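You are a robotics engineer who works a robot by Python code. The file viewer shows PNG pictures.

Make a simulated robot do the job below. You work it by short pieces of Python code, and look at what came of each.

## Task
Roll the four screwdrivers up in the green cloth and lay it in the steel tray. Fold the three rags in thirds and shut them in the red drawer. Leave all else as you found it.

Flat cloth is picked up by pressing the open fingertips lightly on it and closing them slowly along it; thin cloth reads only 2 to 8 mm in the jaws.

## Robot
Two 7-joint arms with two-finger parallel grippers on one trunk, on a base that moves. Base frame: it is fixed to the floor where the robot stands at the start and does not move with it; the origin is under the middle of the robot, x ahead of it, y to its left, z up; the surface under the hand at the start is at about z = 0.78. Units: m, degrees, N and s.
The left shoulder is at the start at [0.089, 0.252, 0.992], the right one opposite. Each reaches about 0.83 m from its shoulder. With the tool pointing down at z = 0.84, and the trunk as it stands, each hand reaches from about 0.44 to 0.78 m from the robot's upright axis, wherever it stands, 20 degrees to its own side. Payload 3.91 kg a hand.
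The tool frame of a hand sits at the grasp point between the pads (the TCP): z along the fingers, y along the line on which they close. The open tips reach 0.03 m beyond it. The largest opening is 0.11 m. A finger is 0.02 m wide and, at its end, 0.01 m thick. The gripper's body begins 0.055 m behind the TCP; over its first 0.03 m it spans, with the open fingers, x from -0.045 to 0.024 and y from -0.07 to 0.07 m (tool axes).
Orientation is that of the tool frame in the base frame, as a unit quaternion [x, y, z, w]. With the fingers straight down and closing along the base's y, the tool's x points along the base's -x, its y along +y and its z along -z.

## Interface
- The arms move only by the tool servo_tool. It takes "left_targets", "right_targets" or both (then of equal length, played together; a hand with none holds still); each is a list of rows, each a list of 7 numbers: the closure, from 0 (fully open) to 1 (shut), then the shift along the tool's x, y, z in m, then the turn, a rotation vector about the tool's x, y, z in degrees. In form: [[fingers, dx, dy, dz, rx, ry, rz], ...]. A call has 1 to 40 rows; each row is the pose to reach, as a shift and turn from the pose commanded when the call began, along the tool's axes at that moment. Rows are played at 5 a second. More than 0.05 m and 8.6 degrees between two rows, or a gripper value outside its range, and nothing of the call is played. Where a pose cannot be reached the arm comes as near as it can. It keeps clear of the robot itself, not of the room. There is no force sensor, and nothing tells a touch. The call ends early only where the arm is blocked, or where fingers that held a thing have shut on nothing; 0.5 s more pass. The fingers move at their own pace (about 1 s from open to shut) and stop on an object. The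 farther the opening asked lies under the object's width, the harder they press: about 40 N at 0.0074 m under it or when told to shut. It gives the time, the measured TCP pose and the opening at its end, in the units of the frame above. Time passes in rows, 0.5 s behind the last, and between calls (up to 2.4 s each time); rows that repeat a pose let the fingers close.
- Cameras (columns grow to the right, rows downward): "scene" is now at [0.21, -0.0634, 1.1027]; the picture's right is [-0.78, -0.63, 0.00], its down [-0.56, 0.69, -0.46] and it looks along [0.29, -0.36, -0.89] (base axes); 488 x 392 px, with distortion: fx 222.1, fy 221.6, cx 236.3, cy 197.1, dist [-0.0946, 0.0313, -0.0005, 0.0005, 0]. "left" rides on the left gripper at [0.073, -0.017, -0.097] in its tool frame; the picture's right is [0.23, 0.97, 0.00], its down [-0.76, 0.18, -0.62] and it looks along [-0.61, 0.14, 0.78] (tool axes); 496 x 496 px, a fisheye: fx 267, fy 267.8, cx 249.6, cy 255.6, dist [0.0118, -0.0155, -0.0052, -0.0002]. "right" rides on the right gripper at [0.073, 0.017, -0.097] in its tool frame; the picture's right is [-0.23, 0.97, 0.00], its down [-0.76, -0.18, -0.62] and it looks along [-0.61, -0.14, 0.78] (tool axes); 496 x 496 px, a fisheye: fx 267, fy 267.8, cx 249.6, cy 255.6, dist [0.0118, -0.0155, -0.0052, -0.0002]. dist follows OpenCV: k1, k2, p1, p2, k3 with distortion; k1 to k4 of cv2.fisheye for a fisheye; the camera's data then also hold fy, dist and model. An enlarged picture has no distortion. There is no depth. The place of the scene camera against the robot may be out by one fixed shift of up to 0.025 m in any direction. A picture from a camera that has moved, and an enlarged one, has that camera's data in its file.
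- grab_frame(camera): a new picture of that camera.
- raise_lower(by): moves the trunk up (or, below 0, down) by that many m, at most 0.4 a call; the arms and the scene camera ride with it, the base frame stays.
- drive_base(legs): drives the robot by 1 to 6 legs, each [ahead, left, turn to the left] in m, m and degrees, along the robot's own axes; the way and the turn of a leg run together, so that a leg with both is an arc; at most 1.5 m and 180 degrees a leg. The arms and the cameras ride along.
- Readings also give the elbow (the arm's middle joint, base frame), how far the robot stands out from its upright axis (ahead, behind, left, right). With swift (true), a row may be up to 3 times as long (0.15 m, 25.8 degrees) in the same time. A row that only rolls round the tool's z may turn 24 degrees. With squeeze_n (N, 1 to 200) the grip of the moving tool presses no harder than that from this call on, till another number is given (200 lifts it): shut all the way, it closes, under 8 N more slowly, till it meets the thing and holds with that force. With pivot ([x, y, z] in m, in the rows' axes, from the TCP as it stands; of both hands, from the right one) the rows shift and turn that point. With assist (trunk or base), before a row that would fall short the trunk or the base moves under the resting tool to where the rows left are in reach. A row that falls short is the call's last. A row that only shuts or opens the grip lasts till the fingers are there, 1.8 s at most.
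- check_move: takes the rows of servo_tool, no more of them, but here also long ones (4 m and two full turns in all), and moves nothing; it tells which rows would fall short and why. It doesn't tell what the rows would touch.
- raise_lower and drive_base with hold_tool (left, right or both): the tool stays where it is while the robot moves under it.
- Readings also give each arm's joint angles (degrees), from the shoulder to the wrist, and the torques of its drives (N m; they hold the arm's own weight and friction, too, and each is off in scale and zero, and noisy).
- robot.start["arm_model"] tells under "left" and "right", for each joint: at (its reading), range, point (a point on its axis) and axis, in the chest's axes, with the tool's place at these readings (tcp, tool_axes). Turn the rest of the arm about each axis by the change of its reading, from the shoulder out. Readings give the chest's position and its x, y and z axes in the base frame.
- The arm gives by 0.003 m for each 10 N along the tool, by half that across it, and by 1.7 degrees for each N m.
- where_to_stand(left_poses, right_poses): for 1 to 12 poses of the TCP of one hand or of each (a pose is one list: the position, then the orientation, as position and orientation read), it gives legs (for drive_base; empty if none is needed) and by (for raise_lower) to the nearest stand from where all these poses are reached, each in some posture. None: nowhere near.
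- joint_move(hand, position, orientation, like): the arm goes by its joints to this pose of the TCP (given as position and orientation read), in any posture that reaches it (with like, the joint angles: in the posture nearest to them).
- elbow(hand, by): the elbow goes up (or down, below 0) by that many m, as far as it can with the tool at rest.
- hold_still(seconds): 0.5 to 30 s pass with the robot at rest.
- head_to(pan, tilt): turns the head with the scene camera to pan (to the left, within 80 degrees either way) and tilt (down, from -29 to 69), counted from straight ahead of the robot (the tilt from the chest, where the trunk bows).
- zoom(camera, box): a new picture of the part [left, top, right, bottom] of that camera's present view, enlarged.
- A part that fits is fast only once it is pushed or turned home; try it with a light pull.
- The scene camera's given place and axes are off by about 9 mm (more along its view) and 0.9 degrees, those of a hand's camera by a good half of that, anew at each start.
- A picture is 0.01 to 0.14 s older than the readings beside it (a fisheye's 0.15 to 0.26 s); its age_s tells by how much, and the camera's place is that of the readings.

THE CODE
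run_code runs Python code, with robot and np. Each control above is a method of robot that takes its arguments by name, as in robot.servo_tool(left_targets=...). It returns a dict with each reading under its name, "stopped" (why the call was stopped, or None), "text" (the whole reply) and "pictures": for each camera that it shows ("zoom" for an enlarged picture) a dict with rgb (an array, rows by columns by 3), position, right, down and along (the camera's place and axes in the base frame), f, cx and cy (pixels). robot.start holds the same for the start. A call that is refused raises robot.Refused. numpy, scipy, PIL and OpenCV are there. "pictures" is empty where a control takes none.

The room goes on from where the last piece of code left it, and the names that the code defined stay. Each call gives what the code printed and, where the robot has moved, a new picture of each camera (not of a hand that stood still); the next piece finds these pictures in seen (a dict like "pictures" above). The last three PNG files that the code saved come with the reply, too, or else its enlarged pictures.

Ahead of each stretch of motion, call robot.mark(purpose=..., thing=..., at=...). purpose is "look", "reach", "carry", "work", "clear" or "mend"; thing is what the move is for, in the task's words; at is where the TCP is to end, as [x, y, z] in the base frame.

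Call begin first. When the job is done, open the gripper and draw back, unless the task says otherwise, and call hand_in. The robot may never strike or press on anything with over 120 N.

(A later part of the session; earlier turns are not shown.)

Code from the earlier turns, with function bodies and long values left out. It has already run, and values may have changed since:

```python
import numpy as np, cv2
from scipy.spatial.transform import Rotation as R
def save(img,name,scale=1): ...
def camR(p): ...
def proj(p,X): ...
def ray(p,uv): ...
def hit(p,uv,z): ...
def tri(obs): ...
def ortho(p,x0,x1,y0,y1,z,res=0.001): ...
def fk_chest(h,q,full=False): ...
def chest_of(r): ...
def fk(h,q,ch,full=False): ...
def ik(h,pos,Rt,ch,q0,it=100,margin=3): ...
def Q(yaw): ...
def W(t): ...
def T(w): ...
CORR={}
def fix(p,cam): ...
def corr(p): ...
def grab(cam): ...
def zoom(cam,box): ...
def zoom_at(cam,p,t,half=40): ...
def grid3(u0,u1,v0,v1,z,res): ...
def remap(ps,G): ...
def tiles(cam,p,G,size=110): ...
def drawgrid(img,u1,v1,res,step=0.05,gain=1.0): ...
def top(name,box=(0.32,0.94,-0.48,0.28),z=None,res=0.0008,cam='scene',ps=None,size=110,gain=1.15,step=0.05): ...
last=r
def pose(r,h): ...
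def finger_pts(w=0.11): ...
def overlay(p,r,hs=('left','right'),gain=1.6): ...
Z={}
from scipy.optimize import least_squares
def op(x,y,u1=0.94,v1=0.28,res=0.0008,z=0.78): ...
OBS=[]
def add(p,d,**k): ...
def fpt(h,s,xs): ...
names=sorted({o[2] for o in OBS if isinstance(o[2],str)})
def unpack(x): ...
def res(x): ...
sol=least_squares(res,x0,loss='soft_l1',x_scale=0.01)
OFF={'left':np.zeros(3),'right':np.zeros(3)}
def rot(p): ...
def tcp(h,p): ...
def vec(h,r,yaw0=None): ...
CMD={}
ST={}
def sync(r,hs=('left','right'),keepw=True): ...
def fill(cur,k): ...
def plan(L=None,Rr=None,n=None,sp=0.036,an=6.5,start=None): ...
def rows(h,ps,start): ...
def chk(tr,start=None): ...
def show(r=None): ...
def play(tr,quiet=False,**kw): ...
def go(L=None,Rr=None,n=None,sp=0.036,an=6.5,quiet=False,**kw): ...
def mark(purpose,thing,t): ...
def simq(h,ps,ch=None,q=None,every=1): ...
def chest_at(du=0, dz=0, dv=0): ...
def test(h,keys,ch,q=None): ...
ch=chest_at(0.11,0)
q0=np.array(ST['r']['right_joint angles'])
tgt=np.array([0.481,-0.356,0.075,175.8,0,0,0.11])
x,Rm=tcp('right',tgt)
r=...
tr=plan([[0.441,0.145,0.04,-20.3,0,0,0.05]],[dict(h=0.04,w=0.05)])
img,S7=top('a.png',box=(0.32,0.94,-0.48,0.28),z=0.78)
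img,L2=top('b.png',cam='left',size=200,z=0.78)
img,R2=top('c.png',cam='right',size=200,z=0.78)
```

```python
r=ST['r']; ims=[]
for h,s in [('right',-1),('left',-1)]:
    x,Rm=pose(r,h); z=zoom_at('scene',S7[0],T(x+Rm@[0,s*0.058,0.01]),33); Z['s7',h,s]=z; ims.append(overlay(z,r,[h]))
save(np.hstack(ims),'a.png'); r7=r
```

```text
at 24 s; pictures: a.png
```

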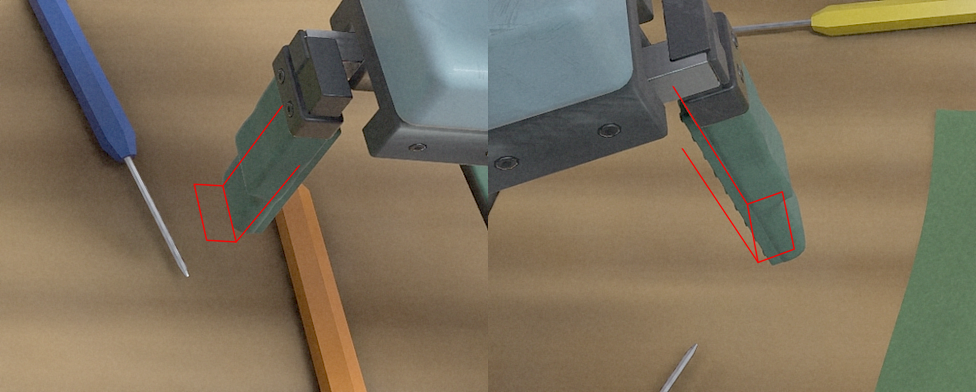

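```python
OB2=[]
for p,uv,n,sg in OBS:
    g={'left':'L','right':'R0','scene':None}[p['cam']]
    fg=None
    if not isinstance(n,str):
        fg='L' if np.linalg.norm(n-np.array(last['left_position']))<0.15 else 'R0'
    OB2.append((p,uv,n,sg,g,fg))
def add2(p,d,g,**k):
    for n,xy in d.items(): OB2.append((p,proj(p,op(*xy,**k)),n,0.6,g,None))
add2(S7[0],dict(cFL=(291,698),cFR=(617,708),cBR=(630,382),cBL=(304,371),tFR=(891,750),otip=(789,693),btip=(736,564),ptip=(206,512),tFL=(65,736)),None)
add2(L2[0],dict(cFL=(289,698),cBR=(631,381),cBL=(303,369),ptip=(206,512),tFL=(62,734)),'L')
add2(R2[0],dict(cFL=(287,709),cFR=(613,708),cBR=(613,384),otip=(774,696),btip=(719,569),tFR=(882,734)),'R1')
def fp7(h,s,xs): x,Rm=pose(r7,h); return x+Rm@[0.01*xs,s*0.055,0.03]
OB2.append((Z['s7','right',-1],np.array([260,233.]),fp7('right',-1,-1),4,None,'R1'))
OB2.append((Z['s7','left',-1],np.array([773-488,264.]),fp7('left',-1,1),4,None,'L'))
GI={'L':0,'R0':1,'R1':2}; nb=22+2*len(names)
def res2(x):
    F=unpack(x); O=x[nb:].reshape(3,3); out=[]
    for p,uv,n,sg,g,fg in OB2:
        X=F[n] if isinstance(n,str) else n-W(O[GI[fg]])
        if g: X=X+W(O[GI[g]])
        out+=list((proj(corr(p),X)-uv)/sg)
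    out+=list(x[:3]/0.006)+list(x[3:6]/0.01)+list(x[6:9]/0.013)+list(x[9:12]/0.004)+list(x[12:15]/0.007)+list(x[15:18]/0.004)+list(x[18:21]/0.007)+[(x[21]-0.78)/0.01]+list(x[nb:]/0.0035)
    return np.array(out)
sol2=least_squares(res2,np.r_[sol.x,np.zeros(9)],loss='soft_l1',x_scale=0.01); rr=res2(sol2.x); F=unpack(sol2.x)
print(CORR,sol2.x[21]); print(sol2.x[nb:].reshape(3,3))
for i,o in enumerate(OB2): print(o[0]['cam'][0],o[4],o[2] if isinstance(o[2],str) else 'fing',(rr[2*i:2*i+2]).round(1),end='; ')
print({n:T(F[n]).round(4) for n in names})
```

```text
Traceback (most recent call last):
  File "code18", line 26, in <module>
    sol2=least_squares(res2,np.r_[sol.x,np.zeros(9)],loss='soft_l1',x_scale=0.01); rr=res2(sol2.x); F=unpack(sol2.x)
  File "code18", line 19, in res2
    F=unpack(x); O=x[nb:].reshape(3,3); out=[]
  File "code11", line 24, in unpack
    return {n:np.r_[x[22+2*i:24+2*i],x[21]+dz[n]] for i,n in enumerate(names)}
                                           ~~^^^
TypeError: 'int' object is not subscriptable
at 24 s; pictures: none, as the robot has not moved
```

```python
dz={n:(0.008 if 'tip' in n else (0.001 if n[0]=='c' else 0)) for n in names}
sol2=least_squares(res2,np.r_[sol.x,np.zeros(9)],loss='soft_l1',x_scale=0.01); rr=res2(sol2.x); F=unpack(sol2.x)
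print(CORR,sol2.x[21]); print(sol2.x[nb:].reshape(3,3))
for i,o in enumerate(OB2): print(o[0]['cam'][0],o[4],o[2] if isinstance(o[2],str) else 'fing',(rr[2*i:2*i+2]).round(1),end='; ')
print({n:T(F[n]).round(4) for n in names})
```

```text
{'scene': array([ 0.003 ,  0.0007,  0.0004,  0.005 ,  0.0056,  0.0008, -0.004 , -0.0112, -0.0138]), 'left': array([ 0.0029, -0.0017,  0.0092,  0.008 ,  0.0096,  0.0063]), 'right': array([ 0.0003,  0.0048, -0.0038, -0.0004, -0.0079, -0.008 ])} 0.777058513054998
[[ 0.0023 -0.0012  0.003 ]
 [-0.0003 -0.0037 -0.0019]
 [-0.0023  0.0064 -0.0018]]
s None cFL [ 0.4 -0.4]; s None cFR [0.6 0.3]; s None cBR [-0.5  0.6]; s None cBL [0.3 0.3]; s None tFR [-0. -1.]; s None otip [0.4 0.6]; s None btip [ 0.1 -0.1]; l L cFL [-0.7 -0.4]; l L cFR [-0.  -0.3]; l L cBR [ 0.3 -0.3]; l L cBL [0.4 0.3]; l L ptip [-1.2  0.5]; l L btip [-0.3  0.4]; l L tFL [-0.9  0.7]; r R0 cFL [ 0.1 -1.6]; r R0 cFR [-0.7 -0.2]; r R0 cBR [2.2 0.3]; r R0 ptip [ 0.8 -0.6]; r R0 btip [-1.  -0.9]; r R0 otip [-1.1  0.1]; r R0 tFR [-0.9  0.8]; r R0 tFL [ 0.4 -1.4]; l L cFL [1.4 0.2]; r R0 cFR [0.  0.3]; r R0 otip [0.2 3.4]; r R0 btip [3.3 0.5]; r R0 tFR [-0.4 -2.3]; s None tFL [ 1.6 -0. ]; s None cFR [0.6 0. ]; s None cBR [-0.8 -0.1]; s None cBL [-1.  -0.7]; s None otip [-0.   0.3]; l L fing [-0.1 -1.6]; l L fing [-0.6  0.2]; l L fing [-0.  -0.2]; l L fing [-0.1  2.5]; r R0 fing [-0.1 -0.3]; r R0 fing [-1.  -0.3]; r R0 fing [-0.1 -0.3]; r R0 fing [0.7 1.1]; s None fing [-0.5  0.1]; s None fing [ 1.5 -0.5]; s None fing [-0.2 -0.1]; s None fing [ 0.2 -0.4]; s None cFL [0.5 0. ]; s None cFR [-0.1  0.3]; s None cBR [-0.4  0.5]; s None cBL [ 0.6 -0.3]; s None tFR [-0.5 -1. ]; s None otip [-0.3  0.9]; s None btip [-0.2 -0.4]; s None ptip [-0.   0.2]; s None tFL [-0.7 -0.3]; l L cFL [-0.2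 -0.4]; l L cBR [ 1.6 -0.3]; l L cBL [-0.  -0.6]; l L ptip [0.2 0.1]; l L tFL [ 1.1 -0.2]; r R1 cFL [-4.7 -6.4]; r R1 cFR [-4.  -0.1]; r R1 cBR [ 8.1 -4.9]; r R1 otip [-0.   5.5]; r R1 btip [1. 0.]; r R1 tFR [-0.3 10.5]; s None fing [1.  0.1]; s None fing [-1.3  0.4]; {'btip': array([ 0.488 , -0.3034,  0.7851]), 'cBL': array([0.6427, 0.0404, 0.7781]), 'cBR': array([ 0.6348, -0.2195,  0.7781]), 'cFL': array([0.3798, 0.049 , 0.7781]), 'cFR': array([ 0.3734, -0.2113,  0.7781]), 'otip': array([ 0.3848, -0.3454,  0.7851]), 'ptip': array([0.525 , 0.1154, 0.7851]), 'tFL': array([0.3485, 0.2315, 0.7771]), 'tFR': array([ 0.3426, -0.4325,  0.7771])}
at 24 s; pictures: none, as the robot has not moved
```

```python
ZT=0.777
def setoff(h,o):
    CMD[h][:3]+=OFF[h]-np.array(o); OFF[h]=np.array(o,float)
CMD['left'][2]+=float(sol.x[21])-ZT; CMD['right'][2]+=float(sol.x[21])-ZT
setoff('left',[0.002,-0.001,0.003]); setoff('right',[-0.002,0.008,-0.002])
_corr0=corr
def corr(p):
    q=_corr0(p)
    if p.get('cam') in OFF: q['position']=q['position']-W(OFF[p['cam']])
    return q
mark('reach','purple and orange screwdrivers',[0.438,0.147,0.004])
r=go([[0.438,0.147,0.05,-20.3,0,0,0.05],dict(h=0.008)],[[0.481,-0.3525,0.05,176.5,0,0,0.05],dict(h=0.008)],n=[None,4])
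i1,_=top(None,box=(0.36,0.56,0.05,0.25),z=ZT+0.008,res=0.0004,cam='left',size=200)
i2,_=top(None,box=(0.37,0.57,-0.45,-0.25),z=ZT+0.008,res=0.0004,cam='right',size=200)
save(np.hstack([drawgrid(i1,0.56,0.25,0.0004,0.02,1.3),drawgrid(i2,0.57,-0.25,0.0004,0.02,1.3)]),'a.png')
```

```text
NOTE ["left joints allow a turn about the tool's z of: [230.0, -120.0]", "right joints allow a turn about the tool's z of: [300.0, -60.0]"]
13 rows
L at [0.4389 0.1469 0.0071] [-20.4   0.1   0.1] w 0.0512 err mm [ 0.9 -0.1 -0.9] [-0.1  0.1  0.1] q [ 82  60 -80 134  64 -87  52] tq [10.6  4.9  5.2  4.  -0.2  0.1]
R at [ 0.4813 -0.3522  0.0073] [176.4   0.2  -0.1] w 0.0512 err mm [ 0.3  0.3 -0.7] [-0.1  0.2 -0.1] q [  85   58  -81  126   67  -85 -109] tq [13.1  2.8  7.2  2.2 -0.  -0.1]
t 27.4 base [ 0.102 -0.094] -23.1 chest [ 0.145 -0.095  1.148] stopped: None
at 27 s; pictures: scene, right, left, a.png
```

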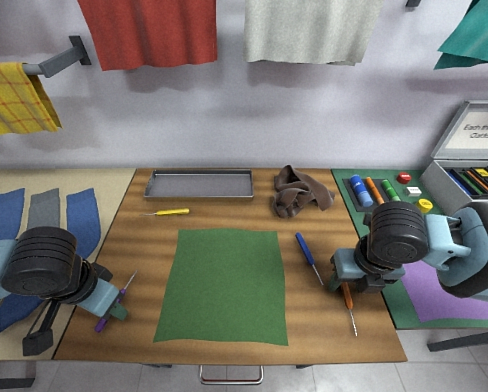

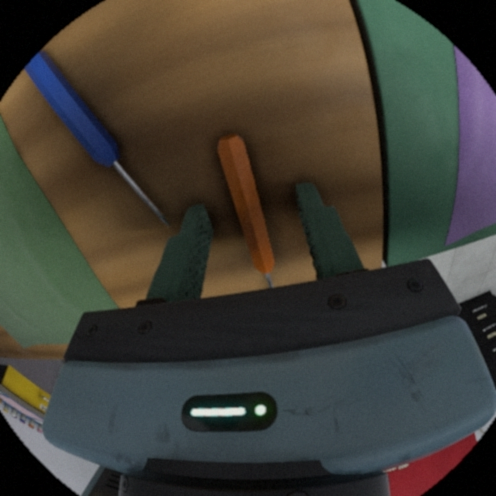

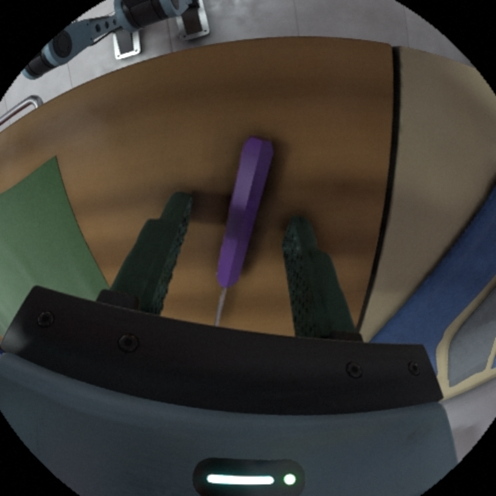

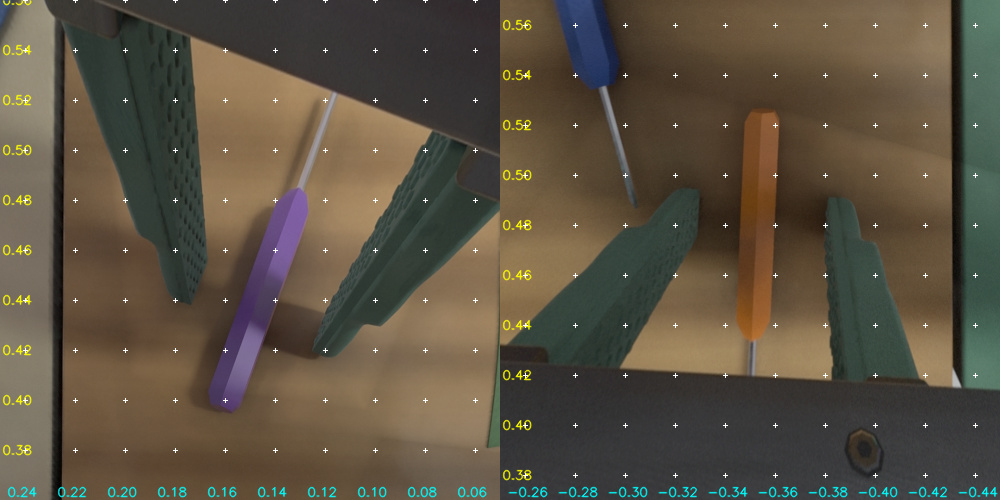

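```python
def force(h,r,r0):
    p,Rm,pts,axs=fk(h,r[h+'_joint angles'],chest_of(r),True)
    J=np.cross(axs,p-pts); d=np.array(r[h+'_joint torques'])-np.array(r0[h+'_joint torques'])
    w=np.array([1,1,1,1.5,5,5,5.])
    return T(-np.linalg.lstsq(J*w[:,None],d*w,rcond=None)[0])   # force on the tool
r0=ST['r']; done={}
for hh in [0.004,0.002,0.0,-0.002,-0.004,-0.006]:
    r=go(None if 'left' in done else [dict(h=hh)],None if 'right' in done else [dict(h=hh)],quiet=True)
    for h in ('left','right'):
        if h in done: continue
        e=(vec(h,r,CMD[h][3])-CMD[h])[2]*1000; f=force(h,r,r0)
        print(hh,h,'err %.1f'%e,'F',f.round(1),np.round(r[h+'_joint torques'],1))
        if e>0.7 or f[2]>6: done[h]=hh
    if len(done)==2: break
print(done)
```

```text
NOTE ["left joints allow a turn about the tool's z of: [230.0, -120.0]", "right joints allow a turn about the tool's z of: [300.0, -60.0]"]
0.004 left err -0.3 F [-0.1  0.4  1.6] [10.4  4.2  4.8  3.8 -0.2  0.1 -0. ]
0.004 right err 0.6 F [-0.3 -0.5  2.3] [12.4  2.9  7.1  1.8  0.   0.1 -0.1]
NOTE ["left joints allow a turn about the tool's z of: [230.0, -120.0]", "right joints allow a turn about the tool's z of: [300.0, -60.0]"]
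0.002 left err 1.0 F [-0.6  0.8  5.5] [ 9.2  4.6  4.5  3.  -0.2  0.2 -0.1]
0.002 right err 2.5 F [-0.6 -0.7  6.4] [11.   2.8  6.1  1.4 -0.1  0.1 -0.1]
{'left': 0.002, 'right': 0.002}
at 28 s; pictures: scene, left
```

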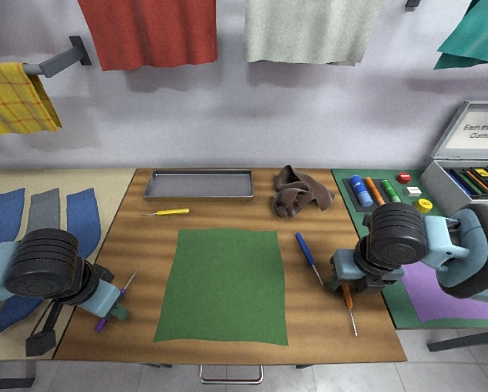

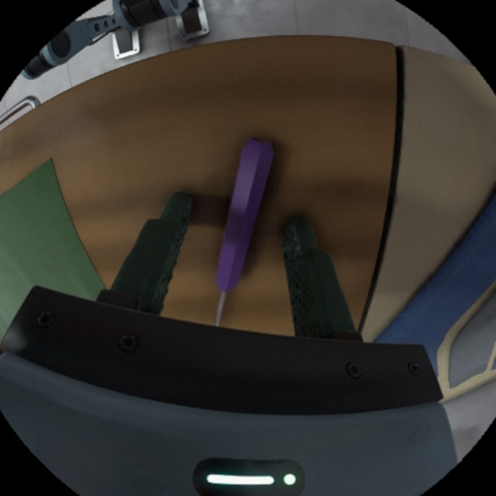

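```python
setoff('left',[0.002,-0.001,0.006]); setoff('right',[-0.002,0.008,0.0025])
_play0=play
def play(tr,quiet=False,**kw):
    N=len(next(iter(tr.values()))); nch=int(np.ceil(N/40)); ed=np.round(np.linspace(0,N,nch+1)).astype(int)
    for a,b in zip(ed[:-1],ed[1:]):
        r=robot.servo_tool(**{h+'_targets':rows(h,p[a:b],CMD[h]) for h,p in tr.items()},**kw); ST['r']=r
        for h,p in tr.items(): CMD[h]=p[b-1].copy()
        extra=[l for l in r['text'].split('\n') if not l.startswith(('t:','left_','right_','trunk travel','robot x','stands out','chest ','head pan')) and 'joints allow a turn' not in l]
        if extra: print('NOTE',extra)
        if r['stopped']:
            show(r); sync(r,list(tr)); raise RuntimeError('stopped: '+str(r['stopped']))
    if not quiet: print(N,'rows'); show(r)
    return r
r=go([dict(h=0.0015,w=0.03),dict(w=0),{}],[dict(h=0.0015,w=0.03),dict(w=0),{}],n=[1,1,1],squeeze_n=20)
assert 0.008<r['left_width']<0.02 and 0.008<r['right_width']<0.02
mark('carry','purple and orange screwdrivers',[0.573,-0.034,0.004])
tr=plan([dict(h=0.035),dict(u=0.573,v=-0.034,h=0.03,yaw=-90.5),dict(h=0.004)],[dict(h=0.035),dict(u=0.55,v=-0.24,h=0.04,yaw=105),dict(u=0.555,v=-0.22,yaw=89.5)],n=[3,None,3])
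c=chk(tr); print(c)
if 'every row' in c: play(tr)
```

```text
3 rows
L at [0.4387 0.1465 0.0012] [-20.3  -0.1   0.1] w 0.0139 err mm [ 0.7 -0.5 -0.3] [-0.  -0.1  0.1] q [ 82  60 -80 134  64 -87  53] tq [10.9  5.   5.4  3.4 -0.1 -0. ]
R at [ 0.481  -0.3523  0.0018] [176.4   0.   -0.2] w 0.0139 err mm [0.  0.2 0.3] [-0.1  0.  -0.2] q [  85   58  -81  126   67  -85 -109] tq [12.8  2.7  7.1  2.   0.  -0. ]
t 30.7 base [ 0.102 -0.094] -23.1 chest [ 0.145 -0.095  1.148] stopped: None
every row is in reach
19 rows
L at [ 0.5742 -0.0344  0.0038] [-90.6  -0.1  -0.1] w 0.0139 err mm [ 1.2 -0.4 -0.2] [-0.1 -0.1 -0.1] q [ 96  22 -86  96  71 -88 -16] tq [17.9 -0.3  7.5  3.2 -0.1  0. ]
R at [ 0.5551 -0.2202  0.0403] [89.3 -0.1  0.1] w 0.0139 err mm [ 0.1 -0.2  0.3] [-0.2 -0.1  0.1] q [ 88  31 -72 108  67 -99 -18] tq [17.6  0.2  7.8  2.   0.   0. ]
t 35.0 base [ 0.102 -0.094] -23.1 chest [ 0.146 -0.095  1.147] stopped: None
at 35 s; pictures: scene, right, left
```

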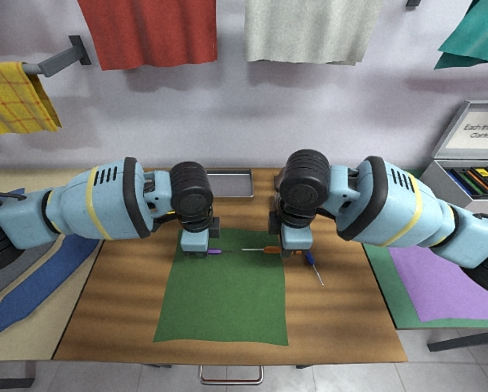

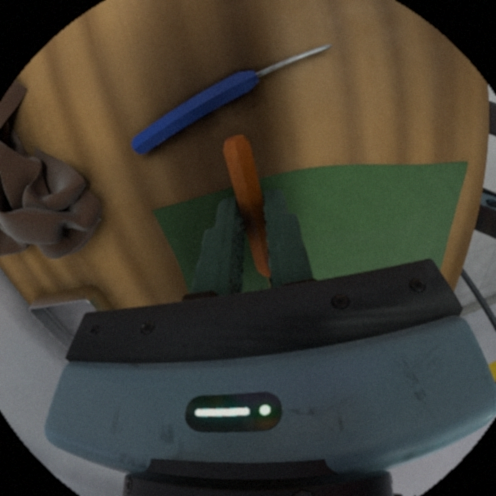

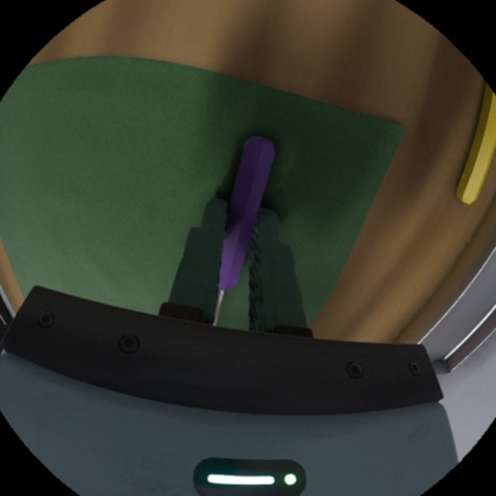

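```python
mark('reach','yellow screwdriver (orange one laid on the cloth)',[0.699,0.052,0.02])
tr=plan([dict(w=0.028),dict(h=0.04,w=0.04),dict(u=0.699,v=0.052,h=0.04,yaw=-84,w=0.04),dict(h=0.018)],
        [dict(v=-0.21),dict(v=-0.185),dict(u=0.559,v=-0.144,h=0.025),dict(h=0.004)],n=[2,3,None,3])
c=chk(tr); print(c)
if 'every row' in c: play(tr)
i1,_=top(None,box=(0.60,0.80,-0.02,0.18),z=ZT+0.007,res=0.0004,cam='left',size=200)
i2,_=top(None,box=(0.47,0.67,-0.33,-0.13),z=ZT+0.007,res=0.0004,cam='right',size=200)
save(np.hstack([drawgrid(i1,0.80,0.18,0.0004,0.02,1.3),drawgrid(i2,0.67,-0.13,0.0004,0.02,1.3)]),'a.png')
img,_=top('b.png',box=(0.45,0.75,-0.33,0.17),z=ZT+0.007,res=0.0005,step=0.02)
```

```text
every row is in reach
13 rows
L at [0.6992 0.0519 0.0178] [-84.1  -0.1   0.2] w 0.0409 err mm [ 0.2 -0.1 -0.2] [-0.1 -0.1  0.2] q [101  22 -83  70  76 -85 -37] tq [20.4  1.3  7.   2.5 -0.2  0. ]
R at [ 0.5597 -0.1445  0.0044] [89.5 -0.1  0.1] w 0.0139 err mm [ 0.7 -0.5  0.4] [-0.  -0.1  0.1] q [ 87  18 -76  98  62 -97 -15] tq [18.1 -1.2  7.4  2.4 -0.   0. ]
t 38.1 base [ 0.102 -0.094] -23.1 chest [ 0.146 -0.095  1.146] stopped: None
at 38 s; pictures: scene, right, left, a.png, b.png
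```

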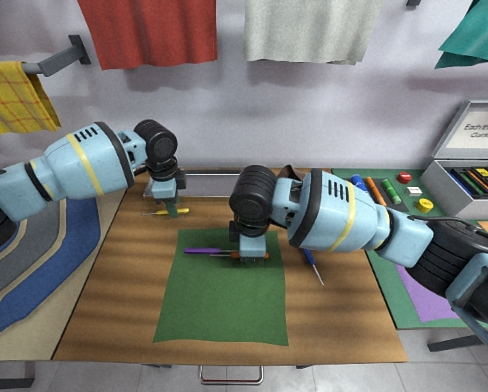

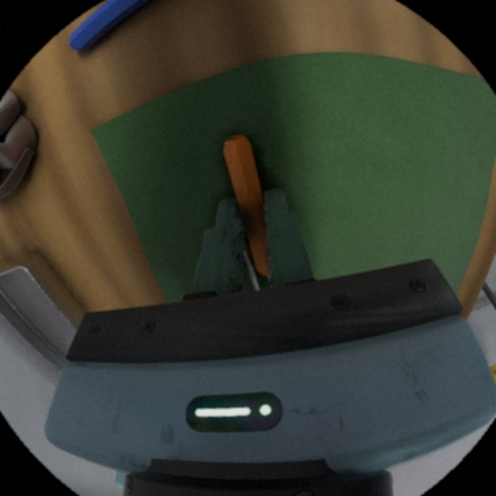

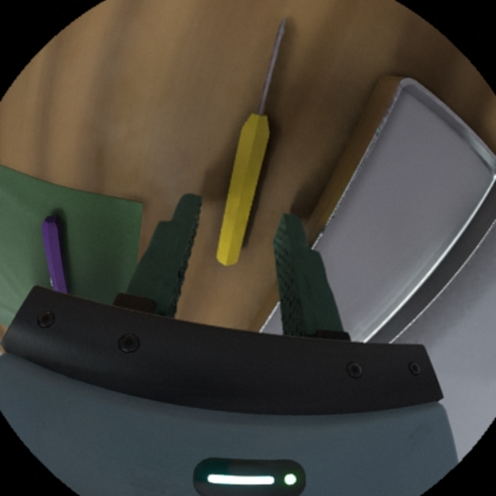

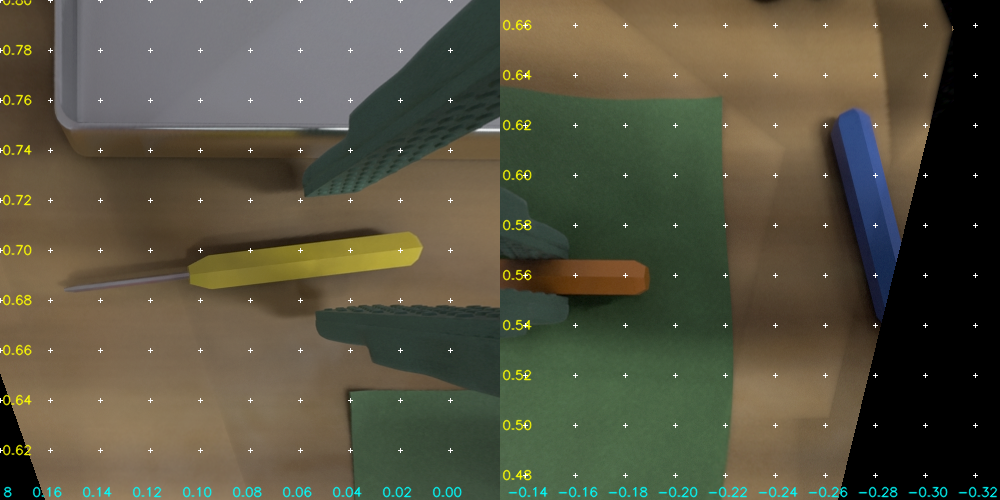

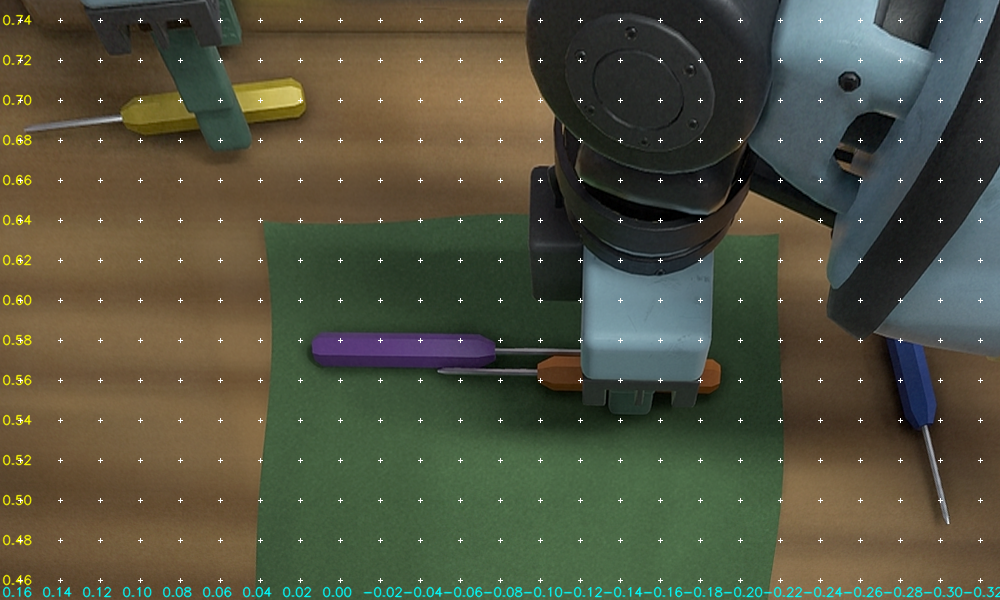

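```python
mark('reach','yellow and blue screwdrivers',[0.589,-0.281,0.002])
r=go([dict(u=0.697,h=0.002,yaw=-83.5,w=0.036),dict(w=0),{}],[dict(w=0.026),dict(h=0.02),dict(h=0.04,w=0.04)],n=[3,2,2])
assert 0.008<r['left_width']<0.02
mark('carry','yellow screwdriver',[0.533,-0.152,0.004])
tr=plan([dict(h=0.035),dict(u=0.56,v=-0.06,h=0.04,yaw=-88),dict(u=0.534,v=-0.152,h=0.028,yaw=-90.5),dict(h=0.004)],
        [dict(v=-0.20,yaw=75),dict(u=0.589,v=-0.281,h=0.04,yaw=20),dict(h=0.028,yaw=12.3),dict(h=0.002)],n=[3,None,None,3])
c=chk(tr); print(c)
if 'every row' in c: play(tr)
```

```text
7 rows
L at [0.6976 0.0516 0.0019] [-83.7  -0.    0.2] w 0.0139 err mm [ 0.6 -0.4 -0.1] [-0.2 -0.   0.2] q [ 99  22 -84  69  75 -84 -37] tq [20.2  1.   6.3  2.7 -0.1  0. ]
R at [ 0.5592 -0.1445  0.0406] [89.6 -0.1  0.1] w 0.0399 err mm [ 0.2 -0.5  0.6] [ 0.1 -0.1  0.1] q [  90   18  -75  100   66 -100  -14] tq [19.  -1.2  7.9  2.4  0.1 -0.2]
t 39.9 base [ 0.102 -0.094] -23.1 chest [ 0.146 -0.095  1.146] stopped: None
every row is in reach
18 rows
L at [ 0.535  -0.1523  0.0039] [-90.3  -0.1  -0.1] w 0.0139 err mm [ 1.  -0.3 -0.1] [ 0.2 -0.1 -0.1] q [ 96   4 -89  88  70 -89  -6] tq [16.8 -1.8  6.8  3.4 -0.  -0. ]
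R at [ 0.5886 -0.2813  0.0017] [12.6  0.  -0.1] w 0.0399 err mm [-0.4 -0.3 -0.3] [ 0.3  0.  -0.1] q [ 78  35 -63 102  60 -98  44] tq [17.4  1.6  7.5  2.9  0.   0.1]
t 44.0 base [ 0.102 -0.094] -23.1 chest [ 0.146 -0.095  1.147] stopped: None
at 44 s; pictures: scene, right, left
```

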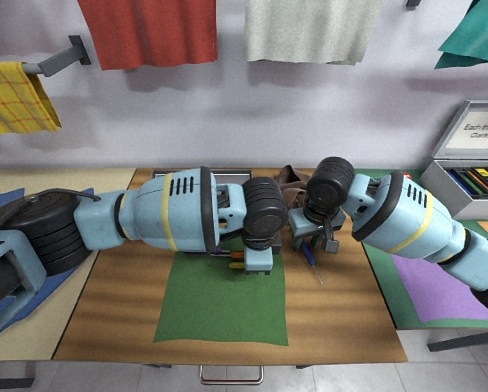

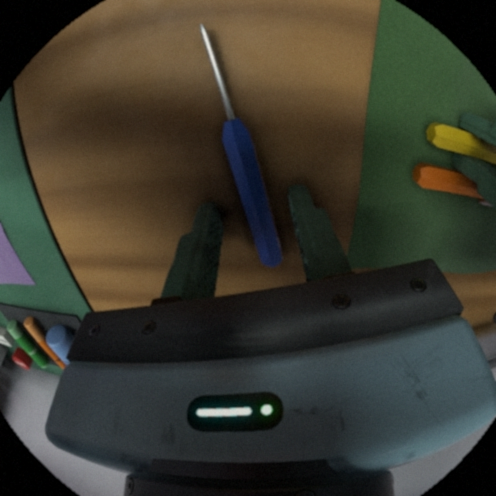

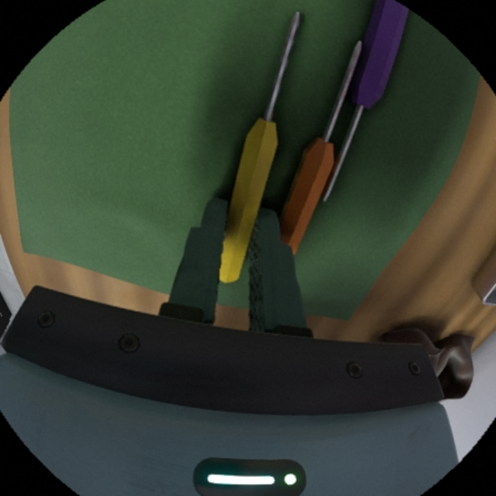

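```python
mark('carry','blue screwdriver',[0.546,-0.026,0.004])
r=go([dict(w=0.021,du=-0.002),dict(h=0.018),dict(h=0.035,w=0.03)],[dict(w=0),{},{}],n=[2,2,1])
assert 0.008<r['right_width']<0.02
tr=plan([dict(v=-0.09,u=0.56,h=0.045),dict(v=0.07,u=0.61),dict(v=0.12,u=0.62),{}],
        [dict(h=0.035),dict(u=0.555,v=-0.15,h=0.04,yaw=70),dict(u=0.5455,v=-0.026,h=0.028,yaw=89.5),dict(h=0.0045)],n=[3,None,None,3])
c=chk(tr); print(c)
if 'every row' in c: play(tr)
```

```text
5 rows
L at [ 0.5325 -0.1527  0.035 ] [-90.3  -0.2  -0. ] w 0.0300 err mm [ 0.5 -0.7  0. ] [ 0.2 -0.2 -0. ] q [ 98   4 -86  90  72 -92  -5] tq [17.4 -1.6  7.1  3.1 -0.1 -0.1]
R at [ 0.589  -0.2817  0.0022] [12.6  0.  -0. ] w 0.0139 err mm [ 0.  -0.7  0.2] [ 0.3  0.  -0. ] q [ 78  35 -63 102  60 -98  44] tq [17.6  1.3  7.5  2.8  0.  -0.1]
t 46.3 base [ 0.102 -0.094] -23.1 chest [ 0.146 -0.095  1.147] stopped: None
every row is in reach
20 rows
L at [0.6207 0.1202 0.0448] [-90.5   0.   -0. ] w 0.0300 err mm [ 0.7  0.2 -0.2] [-0.  0. -0.] q [100  41 -82  97  77 -88 -35] tq [18.   2.   7.2  2.7 -0.1 -0.1]
R at [ 0.5461 -0.0256  0.0048] [89.4 -0.3 -0.2] w 0.0139 err mm [0.6 0.4 0.3] [-0.1 -0.3 -0.2] q [ 89   0 -80  83  60 -96 -10] tq [18.4 -2.4  7.2  3.   0.   0. ]
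t 50.6 base [ 0.102 -0.094] -23.1 chest [ 0.146 -0.095  1.146] stopped: None
at 51 s; pictures: scene, right, left
```

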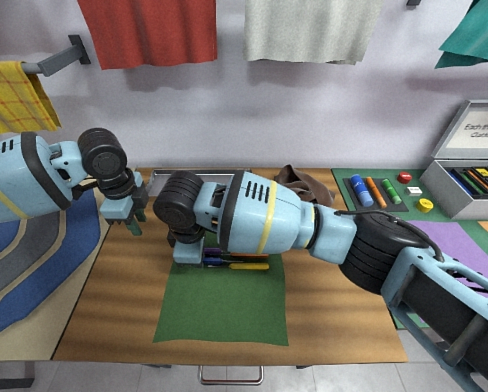

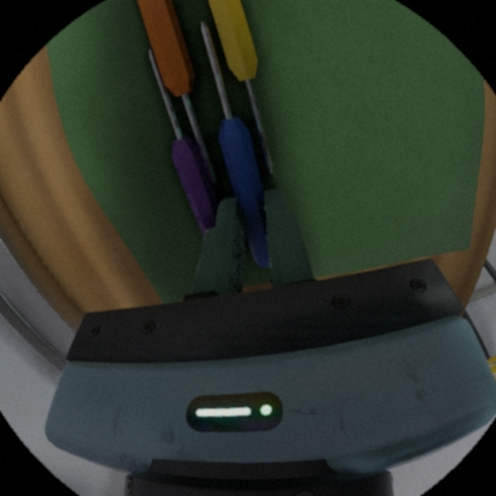

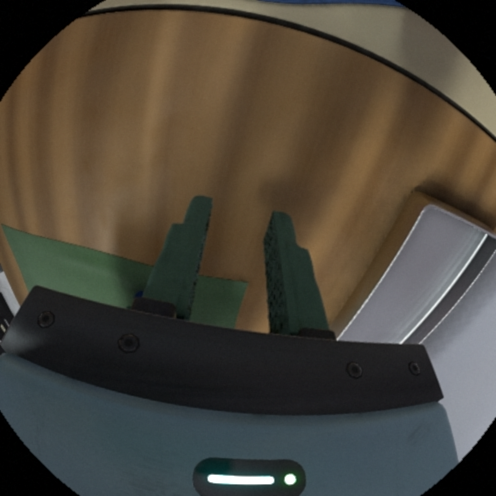

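```python
mark('reach','far edge of the green cloth',[0.618,-0.017,0.02])
tr=plan([{},{},dict(v=0.07,h=0.04),dict(u=0.618,v=-0.017,h=0.02,w=0.034)],
        [dict(w=0.021,du=-0.002),dict(h=0.028),dict(u=0.60,v=-0.11,h=0.035,w=0.034),dict(u=0.609,v=-0.163,h=0.02)],n=[2,2,None,None])
c=chk(tr); print(c)
if 'every row' in c: play(tr)
img,_=top('b.png',box=(0.45,0.70,-0.28,0.10),z=ZT+0.007,res=0.0004,step=0.02)
i1,_=top(None,box=(0.50,0.70,-0.10,0.10),z=ZT+0.002,res=0.0004,cam='left',size=200)
i2,_=top(None,box=(0.50,0.70,-0.28,-0.08),z=ZT+0.002,res=0.0004,cam='right',size=200)
save(np.hstack([drawgrid(i1,0.70,0.10,0.0004,0.02,1.3),drawgrid(i2,0.70,-0.08,0.0004,0.02,1.3)]),'a.png')
```

```text
every row is in reach
10 rows
L at [ 0.6184 -0.0176  0.0201] [-90.4   0.2  -0.1] w 0.0330 err mm [ 0.4 -0.6  0.1] [ 0.1  0.2 -0.1] q [ 98  21 -84  88  73 -88 -24] tq [18.9  0.3  7.1  2.9 -0.2  0. ]
R at [ 0.6088 -0.1629  0.0205] [89.5 -0.1 -0.1] w 0.0337 err mm [-0.2  0.1  0.5] [-0.  -0.1 -0.1] q [ 90  18 -75  89  65 -96 -23] tq [20.1 -0.9  7.6  2.  -0.  -0. ]
t 53.0 base [ 0.102 -0.094] -23.1 chest [ 0.146 -0.095  1.147] stopped: None
at 53 s; pictures: scene, right, left, b.png, a.png
```

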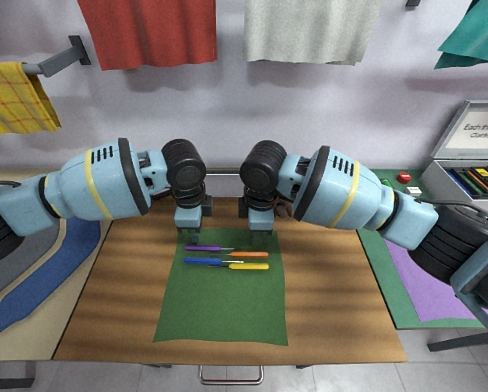

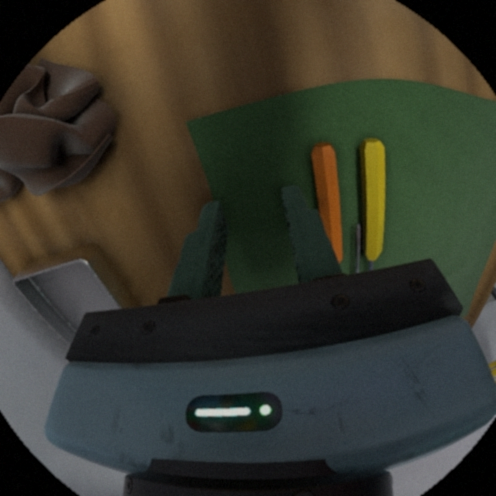

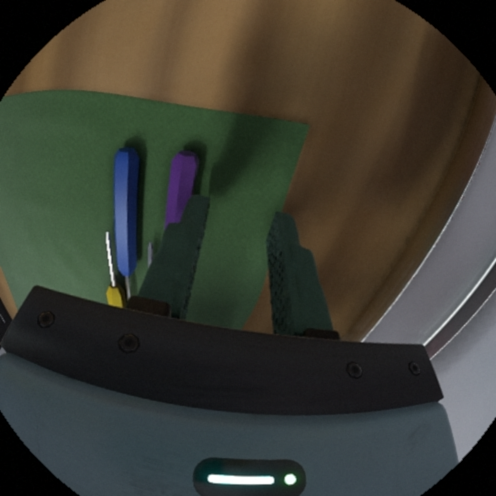

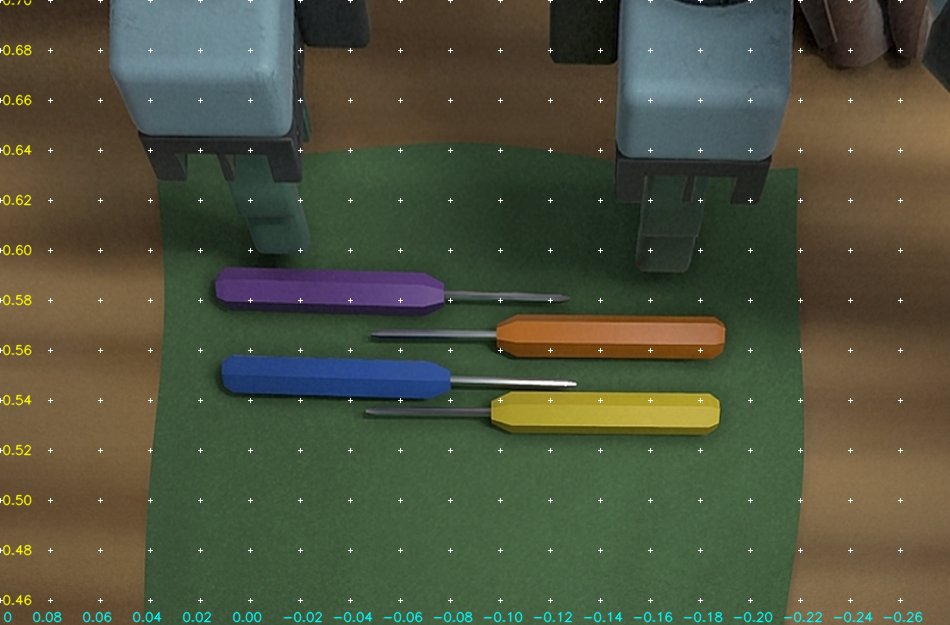

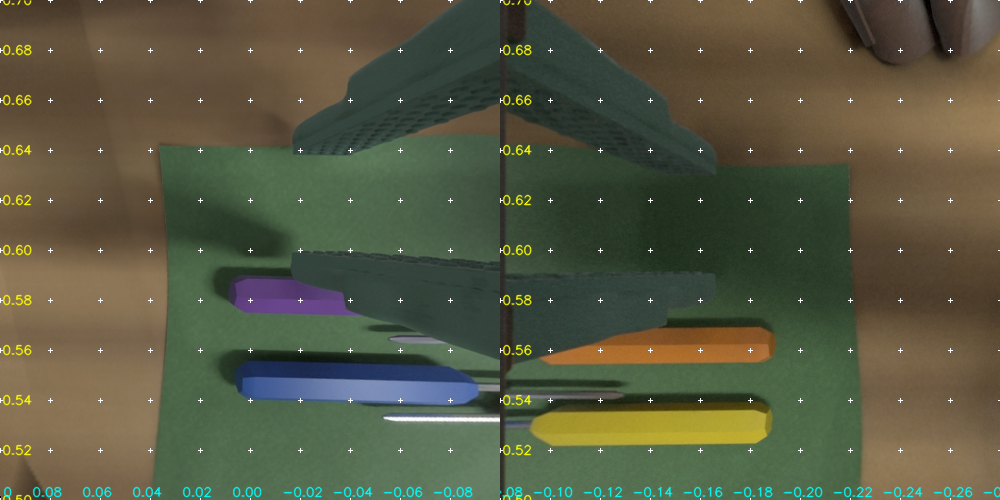

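```python
mark('reach','far edge of the green cloth',[0.620,-0.017,0.0])
r0=ST['r']
r=go([dict(u=0.620,w=0.029,h=0.008),dict(h=0.0)],[dict(u=0.611,w=0.029,h=0.008),dict(h=0.0)],n=[2,2])
for h in ('left','right'): print(h,force(h,r,r0).round(1))
```

```text
4 rows
L at [ 0.6208 -0.0177  0.0022] [-90.4  -0.1   0.1] w 0.0290 err mm [ 0.8 -0.7  2.2] [ 0.1 -0.1  0.1] q [ 97  21 -85  86  72 -87 -25] tq [16.8  0.5  5.7  2.8  0.   0.1]
R at [ 0.6112 -0.1624  0.0019] [89.5 -0.5 -0.1] w 0.0281 err mm [0.2 0.6 1.9] [-0.  -0.5 -0.1] q [ 89  18 -76  88  63 -93 -24] tq [17.6 -0.4  6.   2.4  0.2  0. ]
t 54.5 base [ 0.102 -0.094] -23.1 chest [ 0.145 -0.095  1.147] stopped: None
left [0.7 0.5 4.2]
right [ 0.9 -0.6  4.3]
at 55 s; pictures: scene, right, left
```

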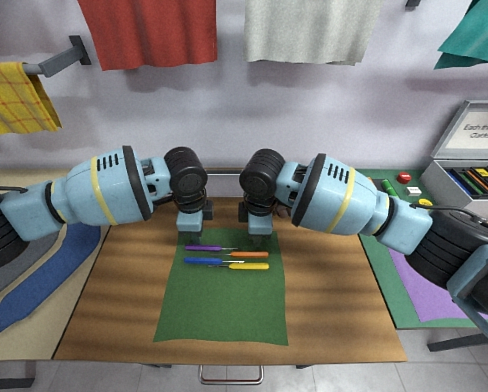

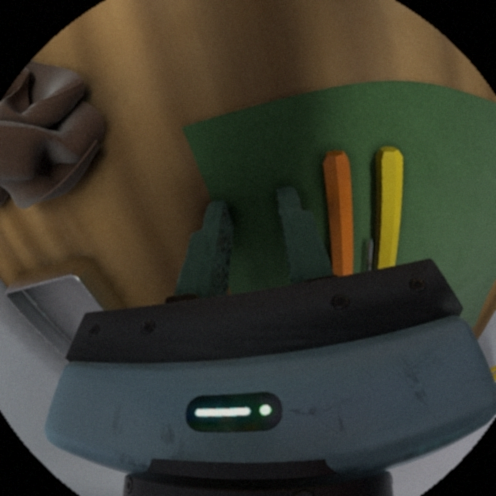

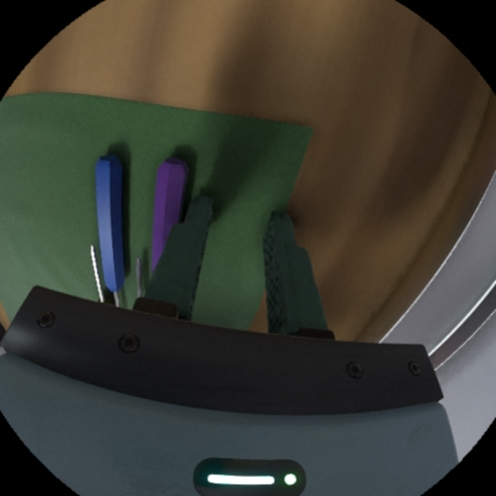

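```python
mark('work','far edge of the green cloth',[0.609,-0.017,0.0])
def pinch_keys(w0,du=0,dv=0,step=0.0048,wend=0.009):
    n=int(np.ceil((w0-wend)/step)); ks=[dict(w=w0-(w0-wend)*(i+1)/n,du=du/(n+1),dv=dv/(n+1)) for i in range(n)]
    return ks+[dict(w=0,du=du/(n+1),dv=dv/(n+1)),{}]
r=go(pinch_keys(0.029,-0.011),pinch_keys(0.029,-0.011),squeeze_n=40)
def hz(name,half=90,off=(0,0,0)):
    ims=[]
    for h in ('left','right'):
        p=grab(h); c=CMD[h]; z=zoom_at(h,p,[c[0]+off[0],c[1]+off[1],c[2]+ZT+off[2]],half)
        ims.append((255*(z['rgb'][::-1,::-1]/255.)**(1/1.5)).astype(np.uint8))
    save(np.hstack(ims),name)
hz('a.png')
```

```text
7 rows
L at [ 0.6106 -0.0175  0.0021] [-90.3  -0.3   0.2] w 0.0020 err mm [ 1.6 -0.5  2.1] [ 0.2 -0.3  0.2] q [ 97  22 -86  89  72 -86 -23] tq [15.3  0.8  4.6  2.1  0.1 -0.5]
R at [ 0.6007 -0.1625  0.0018] [89.4  0.1 -0.3] w 0.0020 err mm [0.7 0.5 1.8] [-0.1  0.1 -0.3] q [ 89  19 -77  90  64 -93 -22] tq [16.8  0.3  6.   2.   0.1 -0.6]
t 56.4 base [ 0.102 -0.094] -23.1 chest [ 0.145 -0.095  1.148] stopped: None
at 56 s; pictures: scene, right, left, a.png
```

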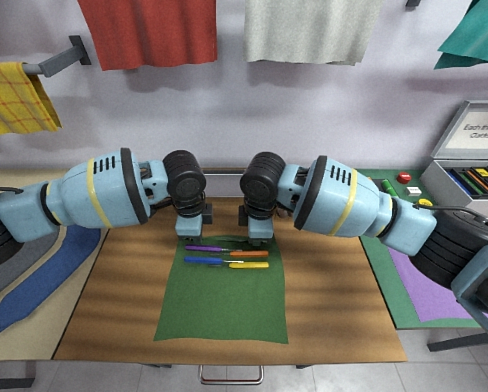

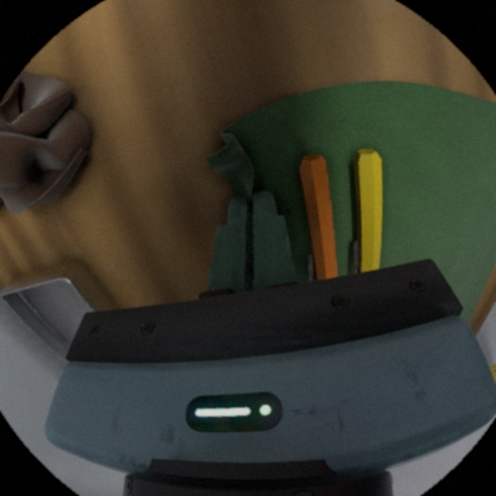

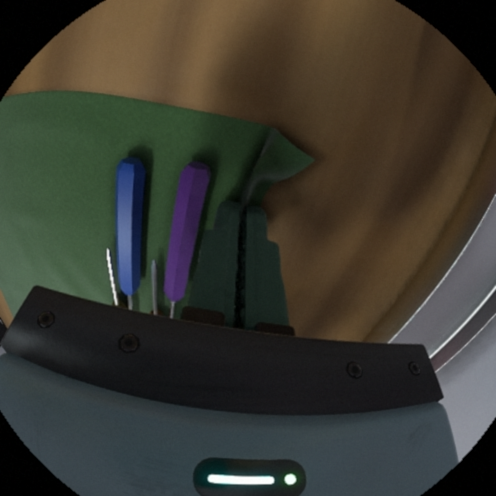

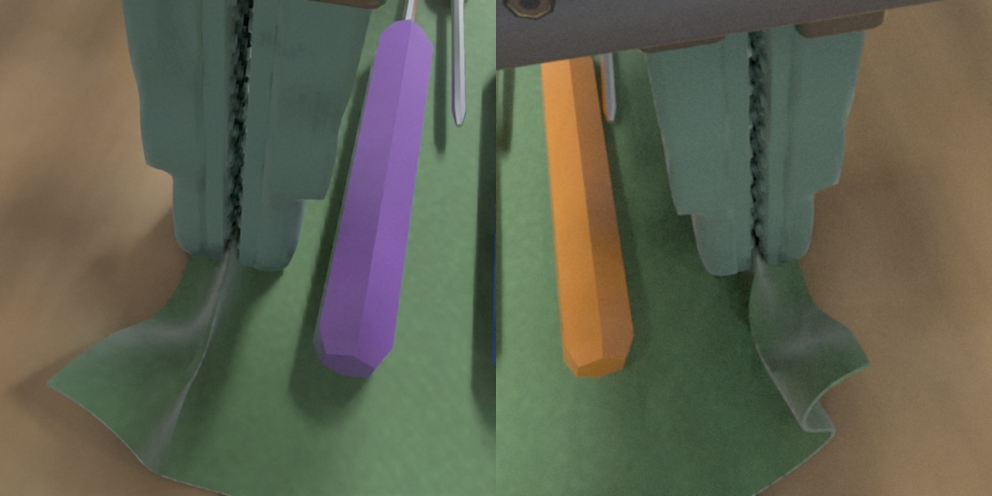

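```python
mark('work','green cloth: first fold over the screwdrivers',[0.55,-0.017,0.026])
tr=plan([dict(u=0.605,h=0.018,lean=-8),dict(u=0.583,h=0.033,lean=-25),dict(u=0.549,h=0.027,lean=-48)],
        [dict(u=0.594,h=0.018,lean=-8),dict(u=0.570,h=0.034,lean=-25),dict(u=0.535,h=0.027,lean=-48)],n=[3,4,5])
c=chk(tr); print(c)
if 'every row' in c: play(tr)
hz('a.png',110)
p=grab('scene'); save(zoom_at('scene',p,[0.55,-0.09,ZT],55)['rgb'],'b.png',2)
```

```text
every row is in reach
12 rows
L at [ 0.5495 -0.0174  0.0272] [-90.2 -48.2   0.1] w 0.0020 err mm [ 0.5 -0.4  0.2] [ 0.3 -0.2  0.1] q [  92   27 -105  128   11  -97   14] tq [13.6  0.6  5.7  3.6 -0.6 -0.3]
R at [ 0.5348 -0.1625  0.0277] [ 89.3 -48.    0.1] w 0.0020 err mm [-0.2  0.5  0.7] [-0.2  0.   0.1] q [  83   24  -98  128    6 -102    9] tq [13.6 -0.5  6.2  3.4 -0.5 -0.6]
t 59.2 base [ 0.102 -0.094] -23.1 chest [ 0.146 -0.095  1.148] stopped: None
at 59 s; pictures: scene, right, left, a.png, b.png
```

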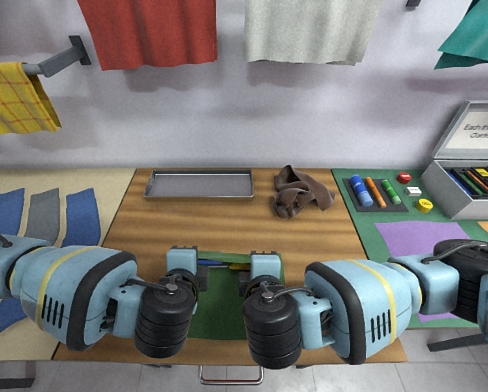

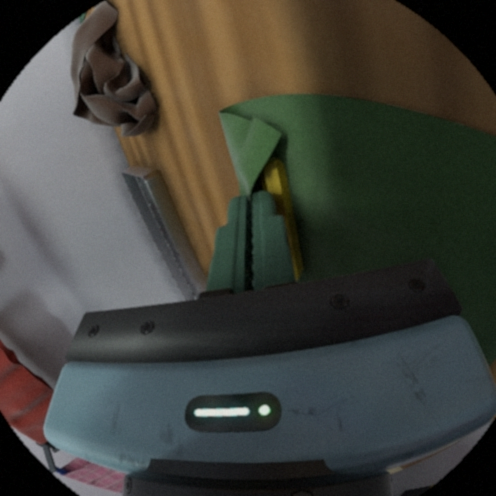

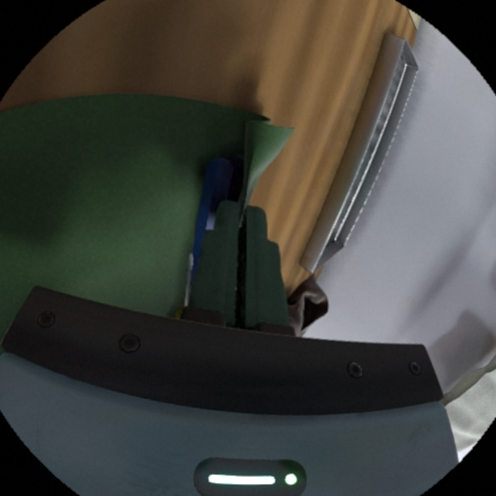

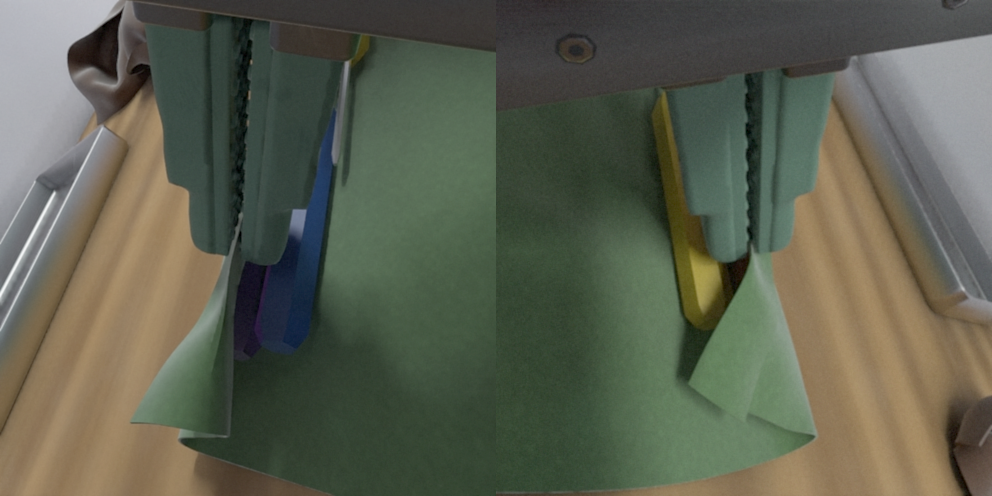

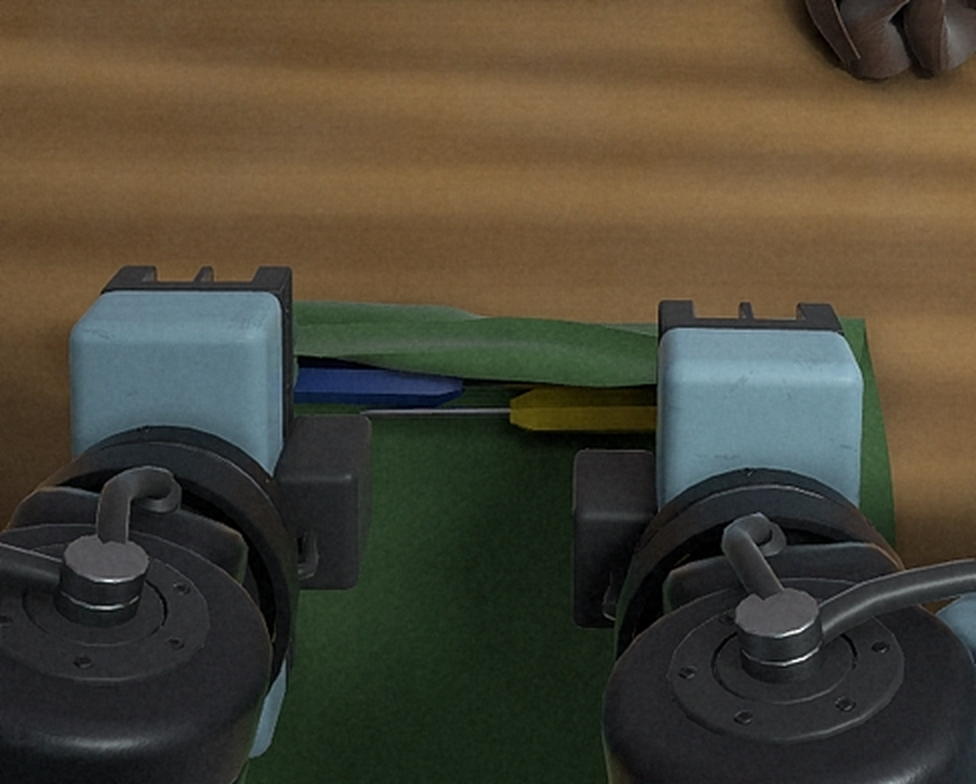

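```python
img,_=top('b.png',box=(0.45,0.66,-0.28,0.10),z=ZT+0.009,res=0.0004,step=0.02,gain=1.4)
i1,_=top(None,box=(0.46,0.66,-0.10,0.10),z=ZT+0.009,res=0.0004,cam='left',size=200)
i2,_=top(None,box=(0.46,0.66,-0.28,-0.08),z=ZT+0.009,res=0.0004,cam='right',size=200)
save(np.hstack([drawgrid(i1,0.66,0.10,0.0004,0.02,1.5),drawgrid(i2,0.66,-0.08,0.0004,0.02,1.5)]),'a.png')
```

```text
at 59 s; pictures: b.png, a.png
```

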